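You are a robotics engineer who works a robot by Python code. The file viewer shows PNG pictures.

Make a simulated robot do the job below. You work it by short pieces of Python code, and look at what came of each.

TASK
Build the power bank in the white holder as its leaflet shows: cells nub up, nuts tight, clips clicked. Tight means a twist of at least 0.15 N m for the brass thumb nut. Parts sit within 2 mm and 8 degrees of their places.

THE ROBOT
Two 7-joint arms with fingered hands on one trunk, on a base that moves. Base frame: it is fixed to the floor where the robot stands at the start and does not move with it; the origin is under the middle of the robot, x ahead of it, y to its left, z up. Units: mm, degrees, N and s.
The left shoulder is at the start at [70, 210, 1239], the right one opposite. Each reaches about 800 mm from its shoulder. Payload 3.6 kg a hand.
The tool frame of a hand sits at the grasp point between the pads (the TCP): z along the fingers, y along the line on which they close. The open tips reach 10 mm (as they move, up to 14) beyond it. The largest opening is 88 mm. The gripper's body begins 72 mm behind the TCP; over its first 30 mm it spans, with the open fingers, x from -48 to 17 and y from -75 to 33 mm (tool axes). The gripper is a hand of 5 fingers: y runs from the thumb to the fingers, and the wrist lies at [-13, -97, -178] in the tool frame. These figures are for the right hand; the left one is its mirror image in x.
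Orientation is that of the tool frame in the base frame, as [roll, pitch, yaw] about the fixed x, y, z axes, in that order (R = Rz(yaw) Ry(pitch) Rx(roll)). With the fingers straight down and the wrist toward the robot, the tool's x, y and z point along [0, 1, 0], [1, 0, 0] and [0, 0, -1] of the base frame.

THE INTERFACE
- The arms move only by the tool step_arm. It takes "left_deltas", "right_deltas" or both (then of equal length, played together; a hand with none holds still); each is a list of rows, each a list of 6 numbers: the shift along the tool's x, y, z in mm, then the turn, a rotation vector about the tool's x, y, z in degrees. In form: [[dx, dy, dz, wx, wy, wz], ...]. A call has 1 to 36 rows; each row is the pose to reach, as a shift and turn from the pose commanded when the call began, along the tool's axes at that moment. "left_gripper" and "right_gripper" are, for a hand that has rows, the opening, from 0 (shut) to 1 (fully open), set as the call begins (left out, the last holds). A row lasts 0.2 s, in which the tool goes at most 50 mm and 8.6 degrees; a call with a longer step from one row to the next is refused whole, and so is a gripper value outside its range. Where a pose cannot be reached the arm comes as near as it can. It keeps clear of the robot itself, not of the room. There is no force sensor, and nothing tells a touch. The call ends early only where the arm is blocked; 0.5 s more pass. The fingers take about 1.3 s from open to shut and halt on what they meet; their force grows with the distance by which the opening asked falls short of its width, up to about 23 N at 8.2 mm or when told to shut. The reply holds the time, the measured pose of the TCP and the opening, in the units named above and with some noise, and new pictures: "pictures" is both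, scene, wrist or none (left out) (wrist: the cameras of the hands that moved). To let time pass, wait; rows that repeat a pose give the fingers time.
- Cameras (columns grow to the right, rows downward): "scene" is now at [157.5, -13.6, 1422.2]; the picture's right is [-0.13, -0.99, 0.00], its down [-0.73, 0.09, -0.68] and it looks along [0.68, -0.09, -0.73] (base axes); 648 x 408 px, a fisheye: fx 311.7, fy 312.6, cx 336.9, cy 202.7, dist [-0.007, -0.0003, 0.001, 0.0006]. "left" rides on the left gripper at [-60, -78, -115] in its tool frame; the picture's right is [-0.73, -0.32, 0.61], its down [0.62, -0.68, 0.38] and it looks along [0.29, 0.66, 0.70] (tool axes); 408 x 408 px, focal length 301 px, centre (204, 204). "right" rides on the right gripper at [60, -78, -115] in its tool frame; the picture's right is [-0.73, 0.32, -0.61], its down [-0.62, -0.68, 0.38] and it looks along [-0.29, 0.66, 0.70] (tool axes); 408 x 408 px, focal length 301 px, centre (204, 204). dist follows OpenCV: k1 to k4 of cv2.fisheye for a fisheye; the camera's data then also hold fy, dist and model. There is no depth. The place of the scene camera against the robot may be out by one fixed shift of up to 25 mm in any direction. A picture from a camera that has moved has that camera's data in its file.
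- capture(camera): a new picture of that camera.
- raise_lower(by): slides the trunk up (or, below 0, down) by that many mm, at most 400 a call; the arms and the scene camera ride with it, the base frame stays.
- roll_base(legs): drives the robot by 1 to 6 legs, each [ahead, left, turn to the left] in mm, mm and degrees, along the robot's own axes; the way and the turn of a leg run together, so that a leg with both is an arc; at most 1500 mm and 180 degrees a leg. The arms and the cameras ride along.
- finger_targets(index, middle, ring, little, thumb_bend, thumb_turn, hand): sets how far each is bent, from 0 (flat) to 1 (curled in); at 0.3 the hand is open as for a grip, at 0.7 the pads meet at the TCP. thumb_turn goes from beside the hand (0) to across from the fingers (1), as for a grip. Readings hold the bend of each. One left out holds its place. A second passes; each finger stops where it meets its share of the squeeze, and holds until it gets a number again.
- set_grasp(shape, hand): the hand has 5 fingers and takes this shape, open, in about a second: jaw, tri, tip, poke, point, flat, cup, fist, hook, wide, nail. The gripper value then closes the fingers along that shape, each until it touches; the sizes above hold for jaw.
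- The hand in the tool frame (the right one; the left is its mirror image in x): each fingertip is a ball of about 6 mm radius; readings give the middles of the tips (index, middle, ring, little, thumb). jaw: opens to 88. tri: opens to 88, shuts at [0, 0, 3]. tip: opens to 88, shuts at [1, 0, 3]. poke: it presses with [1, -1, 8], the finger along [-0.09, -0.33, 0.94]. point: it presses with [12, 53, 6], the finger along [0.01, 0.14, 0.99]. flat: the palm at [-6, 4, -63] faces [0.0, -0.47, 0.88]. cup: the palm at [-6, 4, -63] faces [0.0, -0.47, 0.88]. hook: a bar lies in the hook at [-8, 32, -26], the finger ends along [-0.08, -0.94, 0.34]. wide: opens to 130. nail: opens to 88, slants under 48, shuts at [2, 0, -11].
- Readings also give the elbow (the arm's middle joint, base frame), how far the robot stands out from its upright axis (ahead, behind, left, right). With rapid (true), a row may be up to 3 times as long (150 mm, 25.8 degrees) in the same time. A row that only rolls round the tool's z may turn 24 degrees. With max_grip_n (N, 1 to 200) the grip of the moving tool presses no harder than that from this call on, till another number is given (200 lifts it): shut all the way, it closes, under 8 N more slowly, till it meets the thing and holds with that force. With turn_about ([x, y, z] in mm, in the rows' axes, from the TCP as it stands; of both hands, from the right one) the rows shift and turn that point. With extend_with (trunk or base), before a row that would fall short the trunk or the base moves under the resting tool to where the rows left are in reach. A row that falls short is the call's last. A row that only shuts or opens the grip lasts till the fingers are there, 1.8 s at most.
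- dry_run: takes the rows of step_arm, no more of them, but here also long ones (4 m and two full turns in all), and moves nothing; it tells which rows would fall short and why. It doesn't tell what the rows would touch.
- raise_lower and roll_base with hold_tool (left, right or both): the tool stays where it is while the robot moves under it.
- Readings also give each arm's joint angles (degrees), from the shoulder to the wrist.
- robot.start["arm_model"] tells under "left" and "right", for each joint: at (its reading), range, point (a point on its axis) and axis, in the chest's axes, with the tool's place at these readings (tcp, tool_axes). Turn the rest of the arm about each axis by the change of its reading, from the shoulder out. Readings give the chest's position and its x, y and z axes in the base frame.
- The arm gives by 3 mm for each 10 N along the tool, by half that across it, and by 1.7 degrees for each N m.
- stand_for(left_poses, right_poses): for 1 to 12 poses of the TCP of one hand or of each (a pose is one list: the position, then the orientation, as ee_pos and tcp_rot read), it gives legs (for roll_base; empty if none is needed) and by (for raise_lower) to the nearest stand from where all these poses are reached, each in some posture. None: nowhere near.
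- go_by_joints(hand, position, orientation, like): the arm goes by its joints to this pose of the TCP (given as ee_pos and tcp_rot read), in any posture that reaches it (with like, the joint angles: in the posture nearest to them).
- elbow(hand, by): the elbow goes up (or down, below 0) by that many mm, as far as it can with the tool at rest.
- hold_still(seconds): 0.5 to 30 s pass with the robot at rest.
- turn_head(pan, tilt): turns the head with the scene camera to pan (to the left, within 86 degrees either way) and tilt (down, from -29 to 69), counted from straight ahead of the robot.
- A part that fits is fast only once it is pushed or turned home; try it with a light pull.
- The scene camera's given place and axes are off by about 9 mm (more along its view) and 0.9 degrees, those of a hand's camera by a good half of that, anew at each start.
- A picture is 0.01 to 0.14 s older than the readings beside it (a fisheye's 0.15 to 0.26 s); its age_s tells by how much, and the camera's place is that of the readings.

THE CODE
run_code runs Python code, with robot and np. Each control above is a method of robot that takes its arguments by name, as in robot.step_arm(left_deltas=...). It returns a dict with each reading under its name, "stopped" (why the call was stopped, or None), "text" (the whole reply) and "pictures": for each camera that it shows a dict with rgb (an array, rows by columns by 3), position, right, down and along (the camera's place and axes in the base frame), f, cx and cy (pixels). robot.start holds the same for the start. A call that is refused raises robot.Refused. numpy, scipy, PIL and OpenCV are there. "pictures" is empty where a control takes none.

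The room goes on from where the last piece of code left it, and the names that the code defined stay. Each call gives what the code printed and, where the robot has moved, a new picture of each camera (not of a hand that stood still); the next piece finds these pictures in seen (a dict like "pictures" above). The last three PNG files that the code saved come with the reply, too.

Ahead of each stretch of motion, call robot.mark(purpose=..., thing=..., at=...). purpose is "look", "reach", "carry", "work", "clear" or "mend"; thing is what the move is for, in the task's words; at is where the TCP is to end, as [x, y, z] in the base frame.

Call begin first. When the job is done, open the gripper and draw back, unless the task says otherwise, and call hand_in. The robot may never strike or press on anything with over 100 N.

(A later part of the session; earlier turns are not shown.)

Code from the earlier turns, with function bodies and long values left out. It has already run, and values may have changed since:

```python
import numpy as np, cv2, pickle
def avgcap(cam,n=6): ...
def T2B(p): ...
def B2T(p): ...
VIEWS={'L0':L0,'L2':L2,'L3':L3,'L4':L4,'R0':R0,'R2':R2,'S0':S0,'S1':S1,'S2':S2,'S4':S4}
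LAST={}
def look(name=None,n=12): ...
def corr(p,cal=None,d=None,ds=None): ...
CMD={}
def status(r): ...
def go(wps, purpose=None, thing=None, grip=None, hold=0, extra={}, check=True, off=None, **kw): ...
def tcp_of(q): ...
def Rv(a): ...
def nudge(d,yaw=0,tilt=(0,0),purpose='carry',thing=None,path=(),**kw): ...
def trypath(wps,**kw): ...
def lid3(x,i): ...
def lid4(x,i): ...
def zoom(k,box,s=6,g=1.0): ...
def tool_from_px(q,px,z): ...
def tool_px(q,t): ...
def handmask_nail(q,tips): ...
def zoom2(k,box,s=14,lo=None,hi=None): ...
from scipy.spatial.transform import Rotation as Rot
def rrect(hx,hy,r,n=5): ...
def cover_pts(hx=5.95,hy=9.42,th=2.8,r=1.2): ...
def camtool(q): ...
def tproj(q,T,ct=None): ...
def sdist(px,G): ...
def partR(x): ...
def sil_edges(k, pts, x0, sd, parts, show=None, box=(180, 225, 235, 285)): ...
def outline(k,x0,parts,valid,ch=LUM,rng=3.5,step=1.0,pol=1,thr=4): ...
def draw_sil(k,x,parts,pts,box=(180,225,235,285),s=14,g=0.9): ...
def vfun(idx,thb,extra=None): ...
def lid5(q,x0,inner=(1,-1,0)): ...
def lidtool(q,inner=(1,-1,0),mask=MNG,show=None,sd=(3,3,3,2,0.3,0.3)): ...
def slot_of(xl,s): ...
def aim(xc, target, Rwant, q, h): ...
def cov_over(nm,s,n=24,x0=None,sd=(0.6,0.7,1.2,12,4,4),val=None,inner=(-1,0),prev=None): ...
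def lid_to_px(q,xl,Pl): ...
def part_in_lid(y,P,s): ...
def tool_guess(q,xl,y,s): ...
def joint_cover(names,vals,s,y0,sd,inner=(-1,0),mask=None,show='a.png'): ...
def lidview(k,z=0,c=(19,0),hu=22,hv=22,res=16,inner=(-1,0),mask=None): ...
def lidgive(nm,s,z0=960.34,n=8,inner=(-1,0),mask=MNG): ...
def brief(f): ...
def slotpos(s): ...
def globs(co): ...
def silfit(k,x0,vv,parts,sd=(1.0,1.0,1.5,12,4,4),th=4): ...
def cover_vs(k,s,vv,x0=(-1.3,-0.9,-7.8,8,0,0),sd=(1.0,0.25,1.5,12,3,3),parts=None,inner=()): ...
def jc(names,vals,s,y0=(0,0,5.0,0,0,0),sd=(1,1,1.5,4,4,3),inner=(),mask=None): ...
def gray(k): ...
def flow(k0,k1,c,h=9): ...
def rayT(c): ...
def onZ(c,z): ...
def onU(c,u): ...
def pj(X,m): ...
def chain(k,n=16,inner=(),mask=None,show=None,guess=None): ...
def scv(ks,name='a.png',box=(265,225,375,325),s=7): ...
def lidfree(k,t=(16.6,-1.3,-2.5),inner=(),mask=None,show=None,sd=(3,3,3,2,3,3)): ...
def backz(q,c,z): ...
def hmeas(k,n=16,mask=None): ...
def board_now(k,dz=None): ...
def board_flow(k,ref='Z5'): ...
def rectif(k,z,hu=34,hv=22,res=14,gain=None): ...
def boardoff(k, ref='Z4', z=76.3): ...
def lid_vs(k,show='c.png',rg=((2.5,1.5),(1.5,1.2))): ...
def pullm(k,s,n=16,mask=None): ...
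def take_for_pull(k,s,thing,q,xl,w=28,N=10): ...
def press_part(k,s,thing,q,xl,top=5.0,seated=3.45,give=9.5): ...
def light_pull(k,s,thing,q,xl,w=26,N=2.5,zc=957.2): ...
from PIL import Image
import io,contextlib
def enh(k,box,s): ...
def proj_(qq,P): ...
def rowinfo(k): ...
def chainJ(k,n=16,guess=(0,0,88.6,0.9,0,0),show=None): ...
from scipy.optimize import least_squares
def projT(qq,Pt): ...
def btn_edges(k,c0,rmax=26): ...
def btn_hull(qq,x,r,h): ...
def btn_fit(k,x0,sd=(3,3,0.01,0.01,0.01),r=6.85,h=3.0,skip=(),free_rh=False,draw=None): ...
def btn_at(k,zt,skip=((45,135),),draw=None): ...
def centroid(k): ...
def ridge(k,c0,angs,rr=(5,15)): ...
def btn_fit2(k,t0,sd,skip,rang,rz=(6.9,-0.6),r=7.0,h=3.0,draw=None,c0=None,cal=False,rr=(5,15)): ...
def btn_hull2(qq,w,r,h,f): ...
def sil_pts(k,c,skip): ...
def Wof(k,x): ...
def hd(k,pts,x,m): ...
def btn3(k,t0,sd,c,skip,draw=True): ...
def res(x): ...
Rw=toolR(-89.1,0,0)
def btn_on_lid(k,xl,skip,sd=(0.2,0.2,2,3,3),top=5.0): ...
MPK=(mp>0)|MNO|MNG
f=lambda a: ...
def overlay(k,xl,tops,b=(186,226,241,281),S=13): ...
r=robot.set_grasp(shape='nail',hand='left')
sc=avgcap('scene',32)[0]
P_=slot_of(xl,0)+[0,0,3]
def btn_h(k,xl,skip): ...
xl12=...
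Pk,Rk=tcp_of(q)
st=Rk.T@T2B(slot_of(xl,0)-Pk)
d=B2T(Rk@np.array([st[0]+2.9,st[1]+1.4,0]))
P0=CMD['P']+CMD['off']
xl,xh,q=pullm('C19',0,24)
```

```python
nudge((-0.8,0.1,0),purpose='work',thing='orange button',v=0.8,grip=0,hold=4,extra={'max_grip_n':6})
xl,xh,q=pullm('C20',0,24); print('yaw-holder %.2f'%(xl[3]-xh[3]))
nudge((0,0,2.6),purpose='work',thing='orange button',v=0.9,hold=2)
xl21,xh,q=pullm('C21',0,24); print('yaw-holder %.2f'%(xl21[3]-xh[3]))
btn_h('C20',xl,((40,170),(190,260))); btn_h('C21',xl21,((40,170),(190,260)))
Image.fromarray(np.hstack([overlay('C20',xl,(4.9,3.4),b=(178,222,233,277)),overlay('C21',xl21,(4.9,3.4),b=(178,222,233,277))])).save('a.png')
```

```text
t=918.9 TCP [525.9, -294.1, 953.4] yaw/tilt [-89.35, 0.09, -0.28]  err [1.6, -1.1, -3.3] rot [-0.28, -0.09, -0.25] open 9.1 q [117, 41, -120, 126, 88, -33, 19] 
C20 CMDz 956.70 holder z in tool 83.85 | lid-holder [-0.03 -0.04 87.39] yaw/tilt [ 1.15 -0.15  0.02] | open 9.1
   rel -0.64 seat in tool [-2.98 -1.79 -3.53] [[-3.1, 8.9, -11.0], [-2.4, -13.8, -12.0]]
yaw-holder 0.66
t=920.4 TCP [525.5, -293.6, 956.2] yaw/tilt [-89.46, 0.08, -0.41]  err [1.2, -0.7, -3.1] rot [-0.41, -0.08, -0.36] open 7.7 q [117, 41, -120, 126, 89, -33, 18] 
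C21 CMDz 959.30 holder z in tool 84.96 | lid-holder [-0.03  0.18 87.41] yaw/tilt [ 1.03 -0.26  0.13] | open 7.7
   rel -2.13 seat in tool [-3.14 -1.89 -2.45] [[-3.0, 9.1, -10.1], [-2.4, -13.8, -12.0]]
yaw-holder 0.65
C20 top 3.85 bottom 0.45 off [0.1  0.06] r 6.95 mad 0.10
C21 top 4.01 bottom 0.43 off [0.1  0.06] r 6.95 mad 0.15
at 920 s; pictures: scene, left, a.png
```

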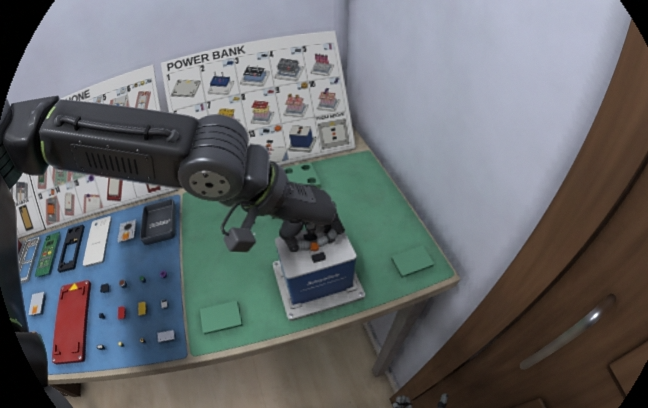

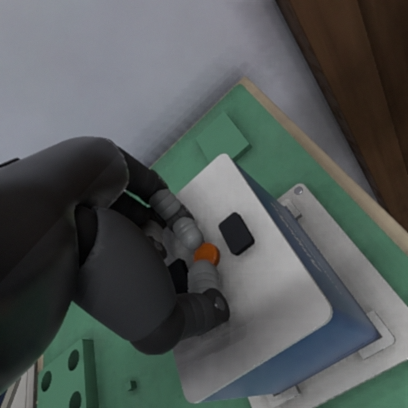

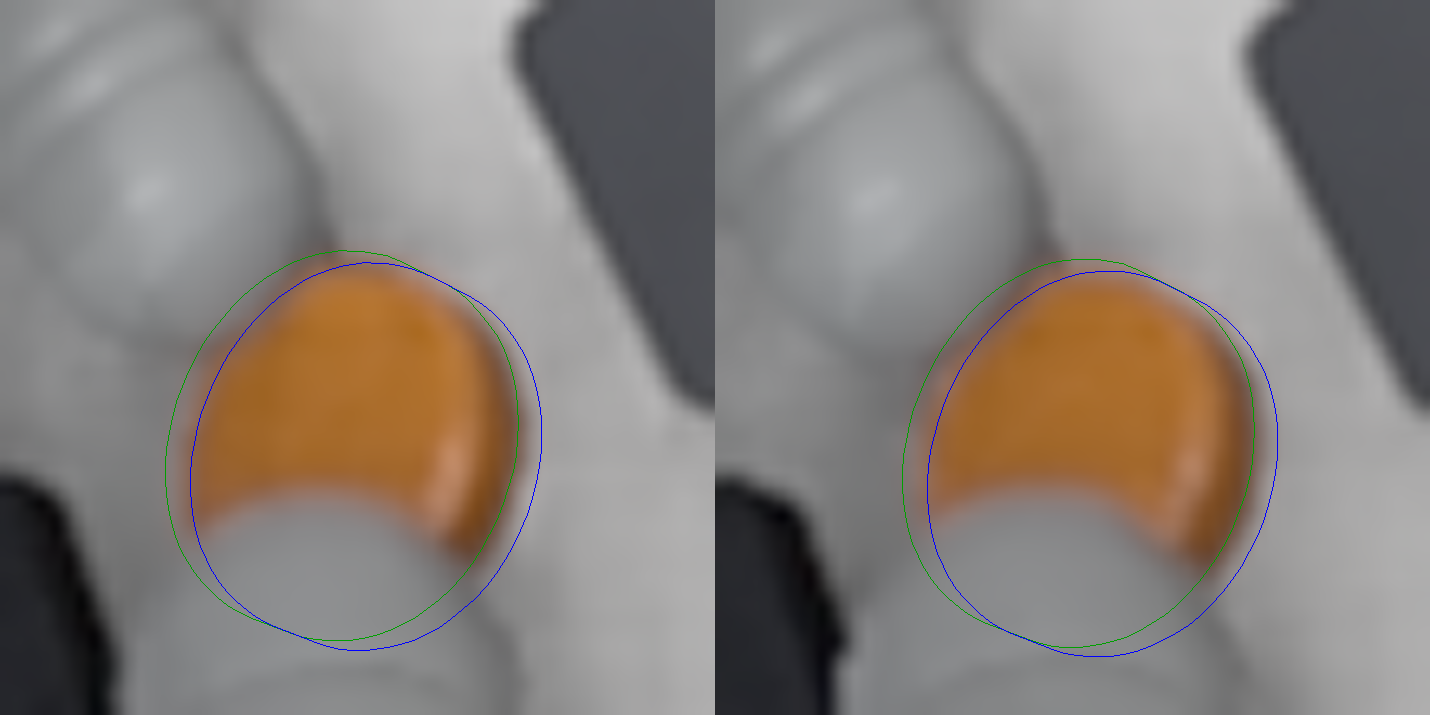

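```python
feats=(('screw T',(299,189),7,870.7),('holder block',(378,338),12,875),('holder edge',(283,398),9,875),('text',(312,262),12,915),('lid corner',(325,312),12,958.3),('lid corner top',(223,158),8,958.3),('lid corner low',(192,396),8,958.3),('near cover',(236,233),17,961.7),('button',(214,253),6,961))
for ka,kb in (('C19','C20'),('C20','C21')):
    qa=corr(VIEWS[ka]); obs=[];Ps=[]
    for nm,c_,h_,z_ in feats: obs.append(flow(ka,kb,c_,h_)[0]); Ps.append(backz(qa,c_,z_))
    obs=np.array(obs);Ps=np.array(Ps); P0_=tcp_of(qa)[0]
    f_=lambda x:(projT(qa,(Ps-P0_)@Rot.from_rotvec(x[3:],degrees=True).as_matrix().T+P0_+x[:3])-projT(qa,Ps)-obs)
    s=least_squares(lambda x:np.r_[f_(x).ravel()/0.1,x[3:]/0.1],np.zeros(6)); print(ka,kb,'one rigid motion',s.x.round(2)); print('   residual px',{n[0]:e.round(2).tolist() for n,e in zip(feats,f_(s.x))})
Image.fromarray(np.hstack([enh(k,(250,280,400,408),4) for k in ('C19','C20','C21')])).save('a.png')
```

```text
C19 C20 one rigid motion [ 0.48  0.09 -0.19 -0.04  0.08  0.03]
   residual px {'screw T': [0.16, -0.13], 'holder block': [0.13, -0.31], 'holder edge': [-0.62, 0.15], 'text': [0.5, 0.26], 'lid corner': [-0.11, -0.27], 'lid corner top': [-0.06, 0.04], 'lid corner low': [0.17, 0.08], 'near cover': [-0.13, 0.09], 'button': [-0.03, 0.14]}
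C20 C21 one rigid motion [-0.17  0.15 -1.04  0.   -0.09  0.02]
   residual px {'screw T': [-0.09, 0.15], 'holder block': [-0.15, 0.16], 'holder edge': [0.71, -0.1], 'text': [-0.59, -0.32], 'lid corner': [0.23, 0.25], 'lid corner top': [0.09, -0.0], 'lid corner low': [-0.41, -0.15], 'near cover': [0.23, 0.02], 'button': [-0.02, -0.05]}
at 920 s; pictures: a.png
```

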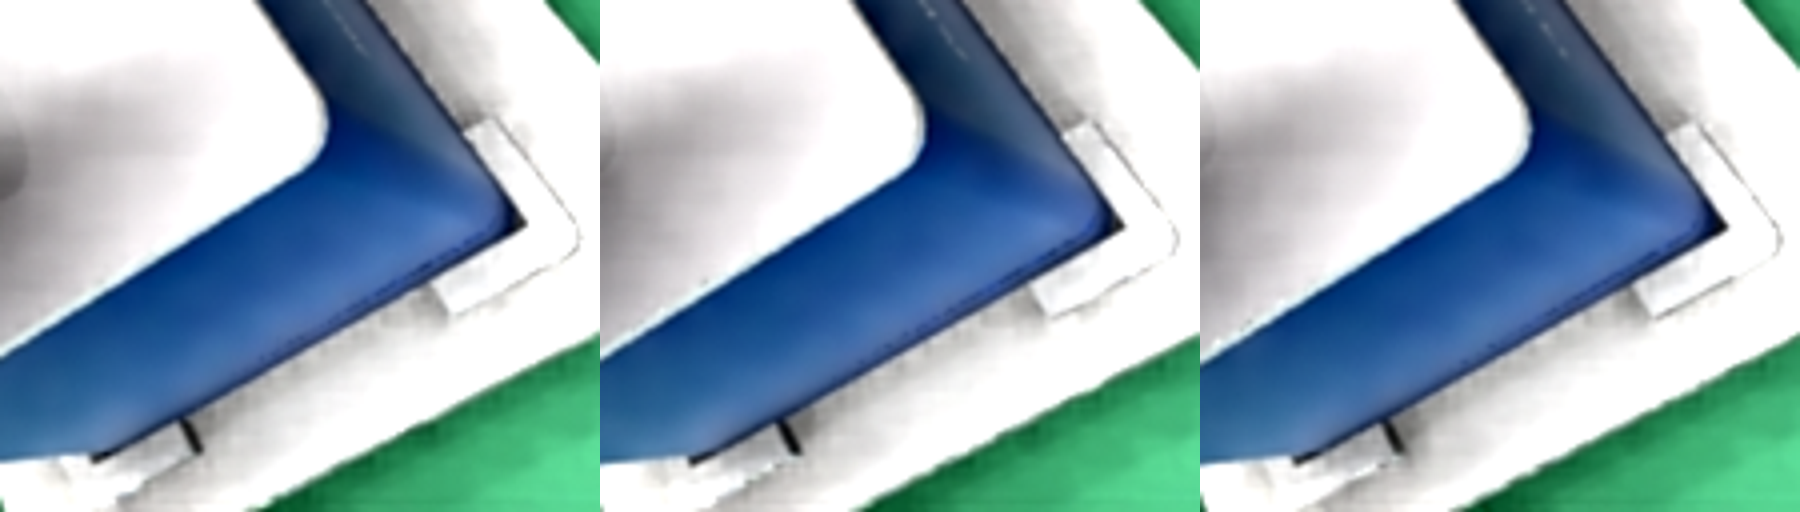

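```python
P0=CMD['P']+CMD['off']
go([(P0+[0,0,0.2],Rw,0.1),(P0+[0,0,8],Rw,4),(P0+[0,0,24],Rw,8)],'clear','orange button',grip=44,extra={'max_grip_n':10})
xl,xh,q=pullm('C22',0,32,mask=MPK); print('yaw-holder %.2f'%(xl[3]-xh[3]))
btn_h('C22',xl,())
for nm,c_,h_ in (('near cover',(257,248),18),('far cover',(206,284),8),('button',(230,269),14),('lid corner',(338,320),12),('lid corner top',(243,179),8),('screw',(307,203),7)): print(nm,flow('C18','C22',c_,h_)[0].round(2))
Image.fromarray(np.hstack([np.array(zoom(k,(170,165,408,408),3,0.7)) for k in ('C18','C22')])).save('a.png')
```

```text
t=923.4 TCP [526.0, -293.9, 979.9] yaw/tilt [-89.47, 0.08, -0.33]  err [1.7, -0.9, -3.4] rot [-0.33, -0.08, -0.37] open 44.0 q [119, 42, -117, 125, 94, -36, 15] 
C22 CMDz 983.30 holder z in tool 109.66 | lid-holder [-0.13  0.01 87.62] yaw/tilt [ 1.07 -0.05  0.1 ] | open 44.0
   rel -1.44 seat in tool [-3.77 -2.07 22.04] [[-0.2, 28.3, -10.8], [-0.9, -27.6, -11.9]]
yaw-holder 0.73
C22 top 3.96 bottom 0.56 off [0.26 0.06] r 6.80 mad 0.09
near cover [ 4.26 -0.27]
far cover [ 2.99 -2.62]
button [ 4.15 -0.25]
lid corner [5.83 0.23]
lid corner top [ 3.73 -0.49]
screw [ 2.84 -0.25]
at 923 s; pictures: scene, left, a.png
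```

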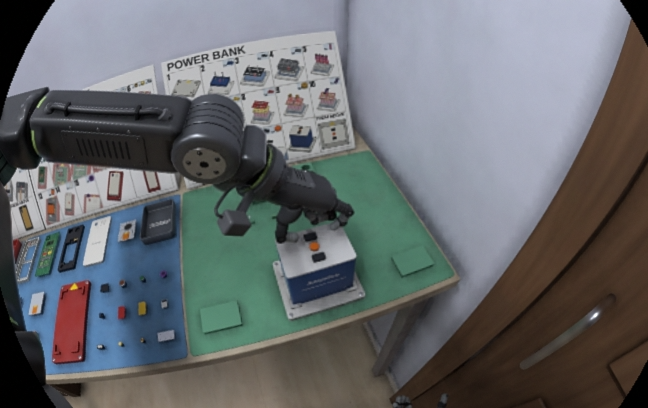

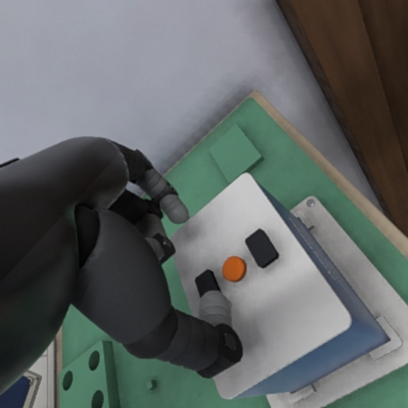

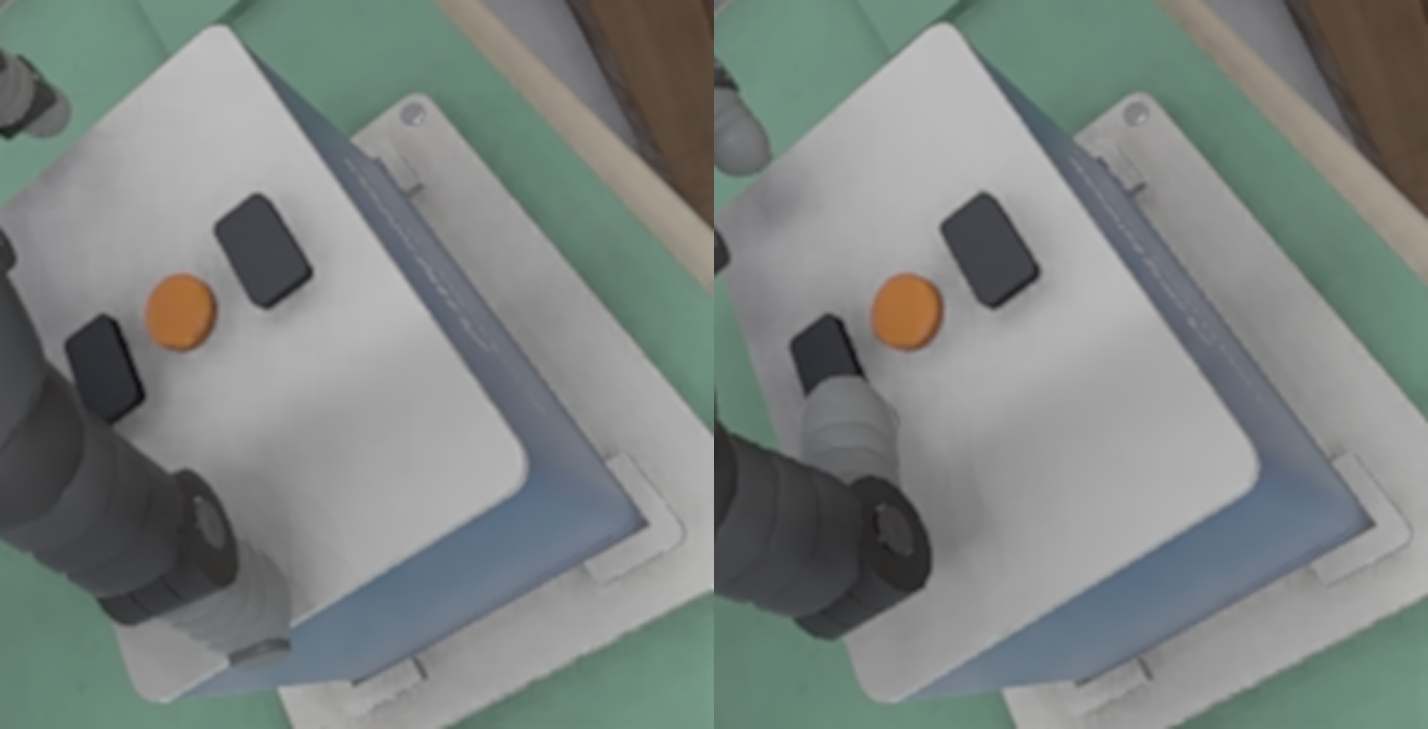

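```python
P0=CMD['P']+CMD['off']
wps=[(P0+[0,3,25],Rw,12),(np.array([515,-235,1060.]),Rw,28),(np.array([500,-150,1085.]),Rw,28)]
t_=trypath(wps); print(t_[0],t_[1][:40])
if t_[1].startswith('every row'):
    go(wps,'clear','power bank',grip=88,extra={'max_grip_n':20})
sc=avgcap('scene',24)[0]; VIEWS['S_END']=sc
Image.fromarray(np.clip(sc['rgb']*1.15,0,255).astype(np.uint8)).resize((1620,1020),Image.LANCZOS).save('a.png')
Image.fromarray(np.clip(sc['rgb'][210:325,262:377]*1.25,0,255).astype(np.uint8)).resize((1035,1035),Image.BICUBIC).save('b.png')
print(LAST['r']['left_opening'],LAST['r']['right_opening'],LAST['r']['right_ee_pos'],LAST['r']['stopped'])
print([k for k,v in VIEWS.items() if isinstance(v,dict) and v['rgb'].shape[1]==648][:30])
```

```text
10 every row is in reach
left fingertips at
t=926.0 TCP [503.1, -149.8, 1085.0] yaw/tilt [-89.45, 0.14, -0.4]  err [2.6, 1.0, -2.0] rot [-0.4, -0.15, -0.35] open 79.3 q [135, 74, -108, 136, 120, -62, -4] 
79.3 87.7 [411.8, -331.1, 635.2] None
['S0', 'S1', 'S2', 'S4', 'SC8', 'SC9', 'SC14', 'SCW7', 'SCX4', 'SCX7', 'SCY4', 'SCY14', 'SCY15', 'SCZ3', 'SCZ7', 'SCZ9', 'SCZ10', 'SCZ11', 'SCA0', 'SCA26', 'S_B11', 'S_B17', 'S_C3', 'S_C14', 'S_C15', 'S_C18', 'S_END']
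at 929 s; pictures: scene, left, a.png, b.png
```

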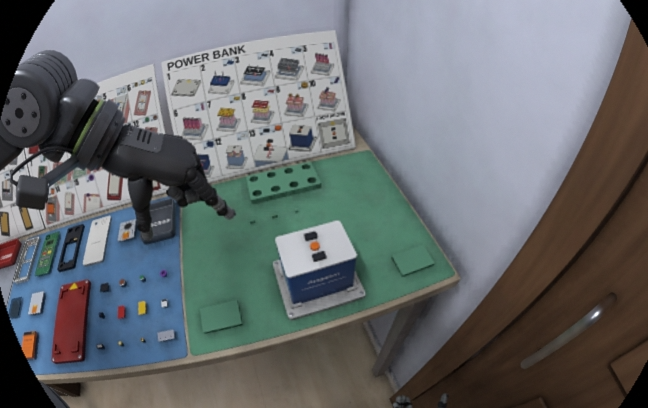

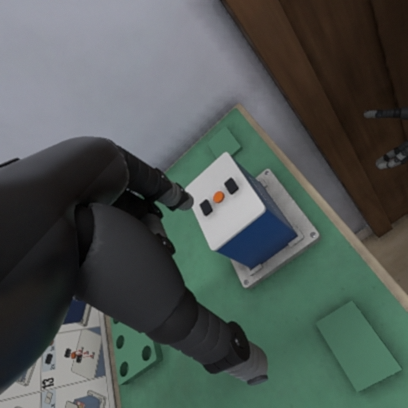

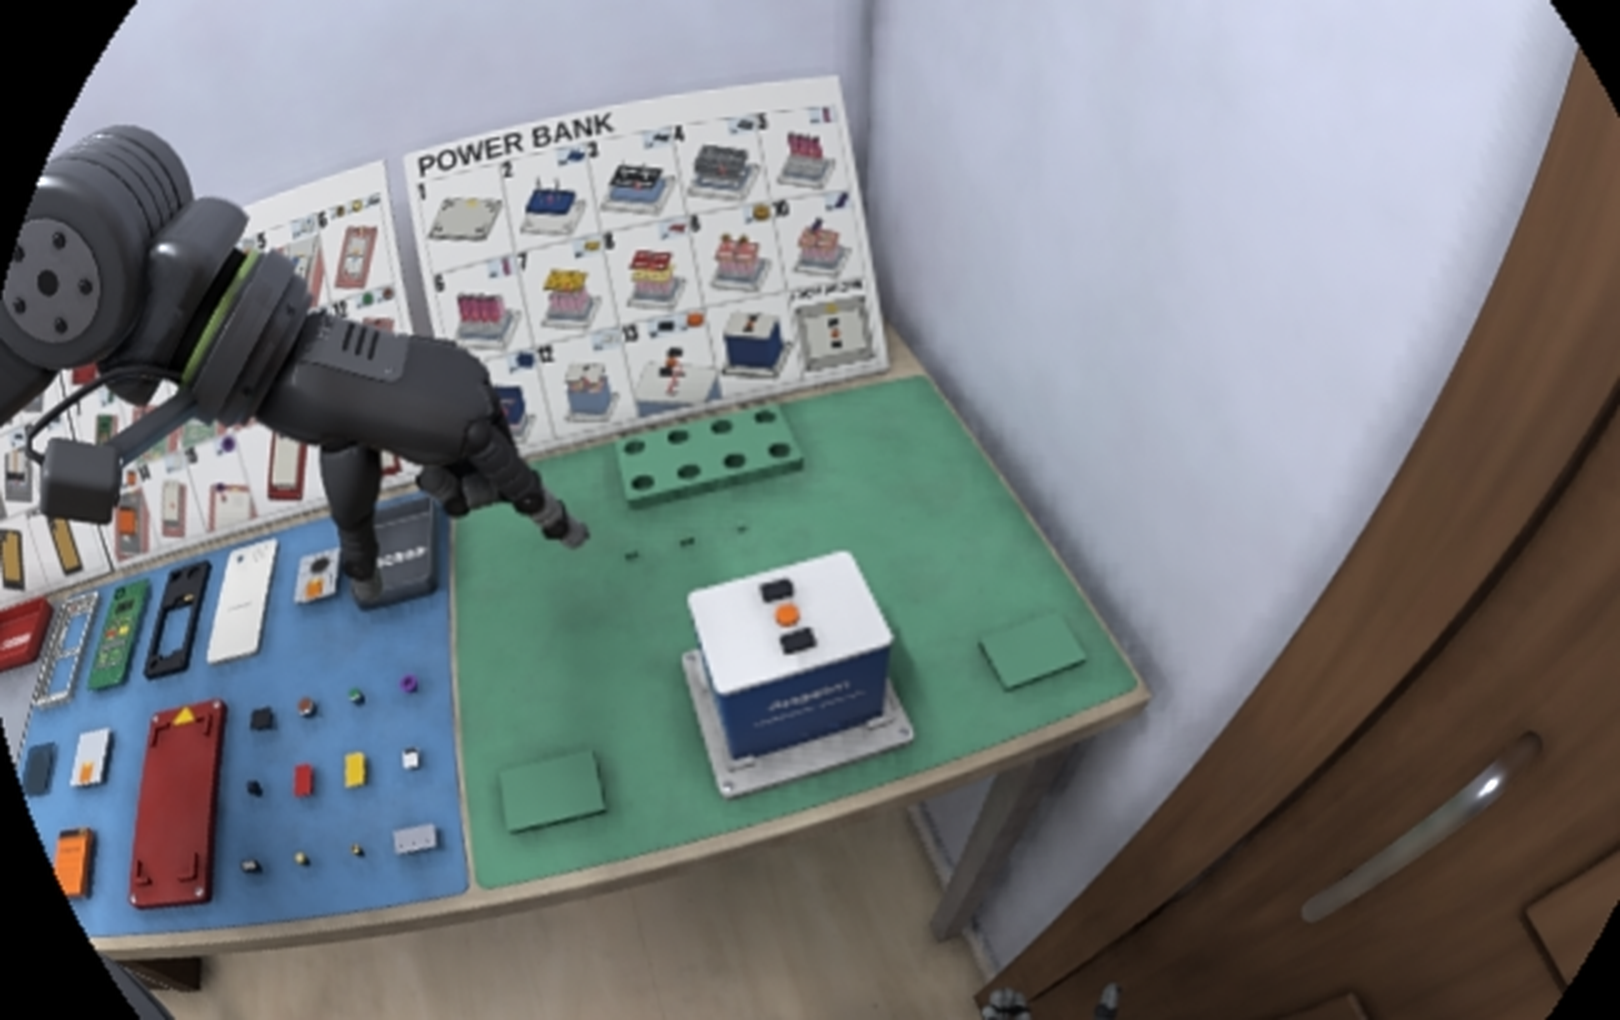

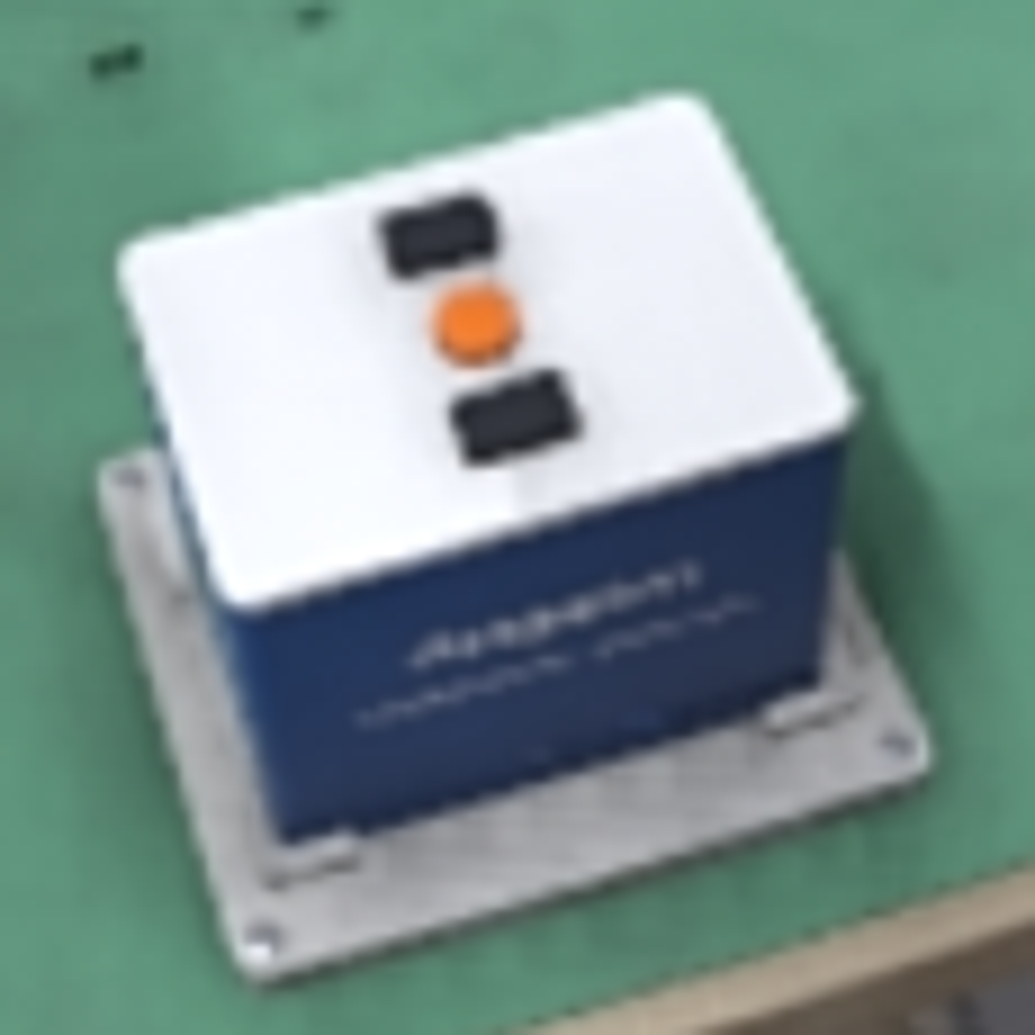

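```python
look('END',32)
Image.fromarray(np.array(zoom('END',(180,140,330,295),7,0.7))).save('a.png')
Image.fromarray(np.hstack([np.array(Image.fromarray(np.clip(VIEWS[k]['rgb'][170:390,0:240]*1.15,0,255).astype(np.uint8)).resize((720,660),Image.BICUBIC)) for k in ('SC8','S_END')])).save('b.png')
```

```text
at 934 s; pictures: a.png, b.png
```

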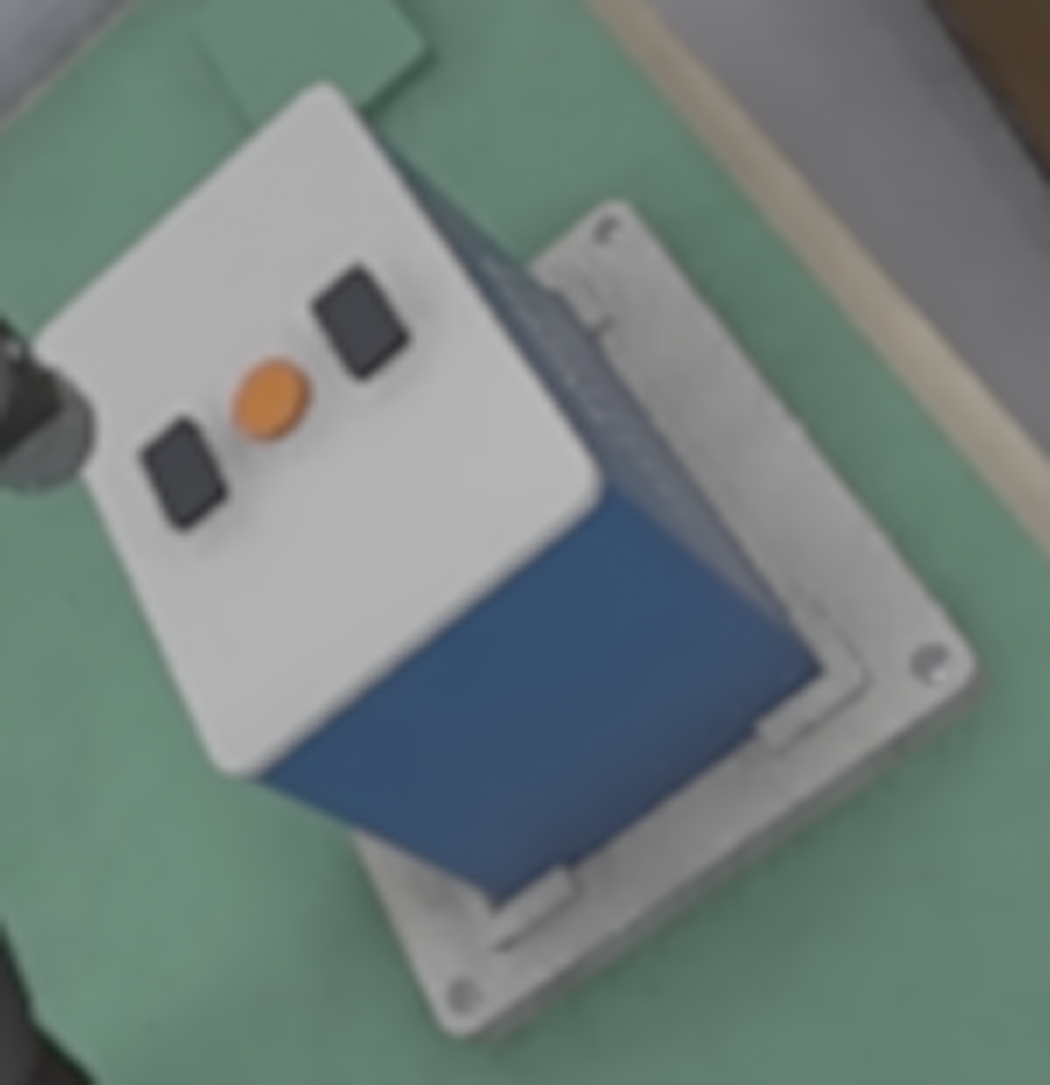

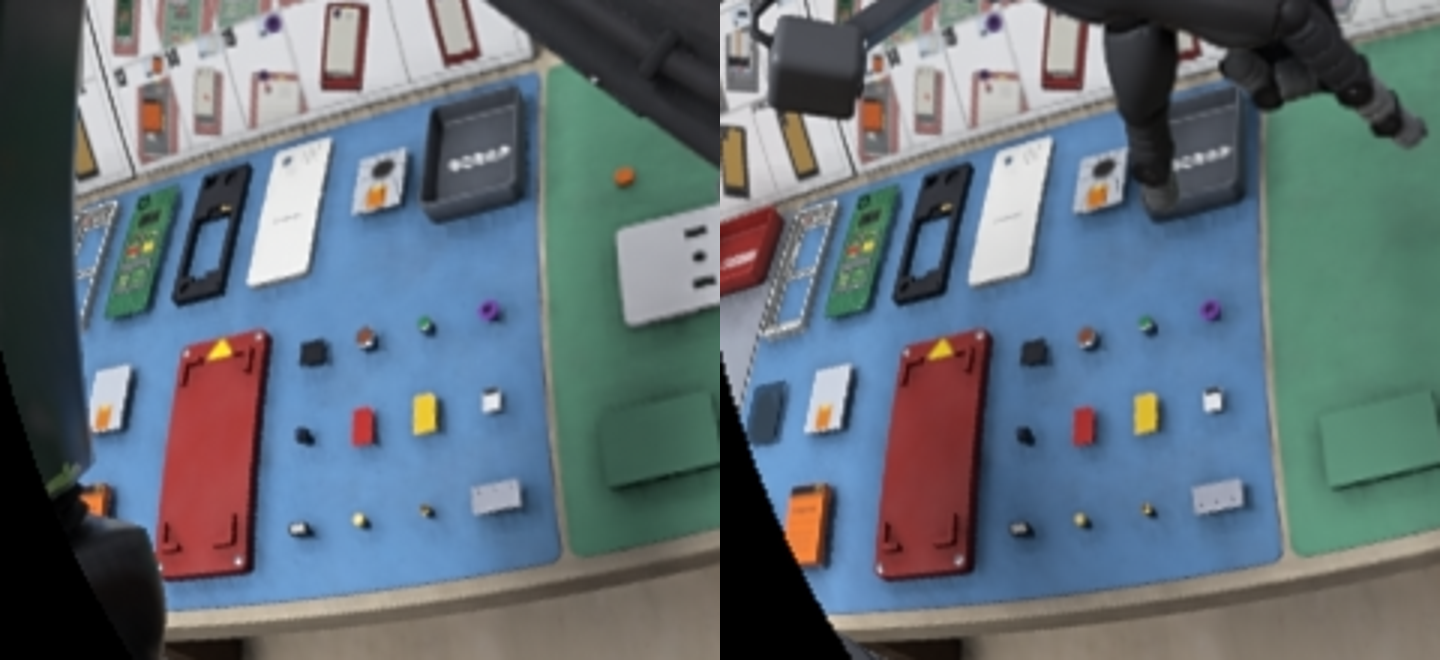

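Request:
hand_in()

```text
Handed in.
```

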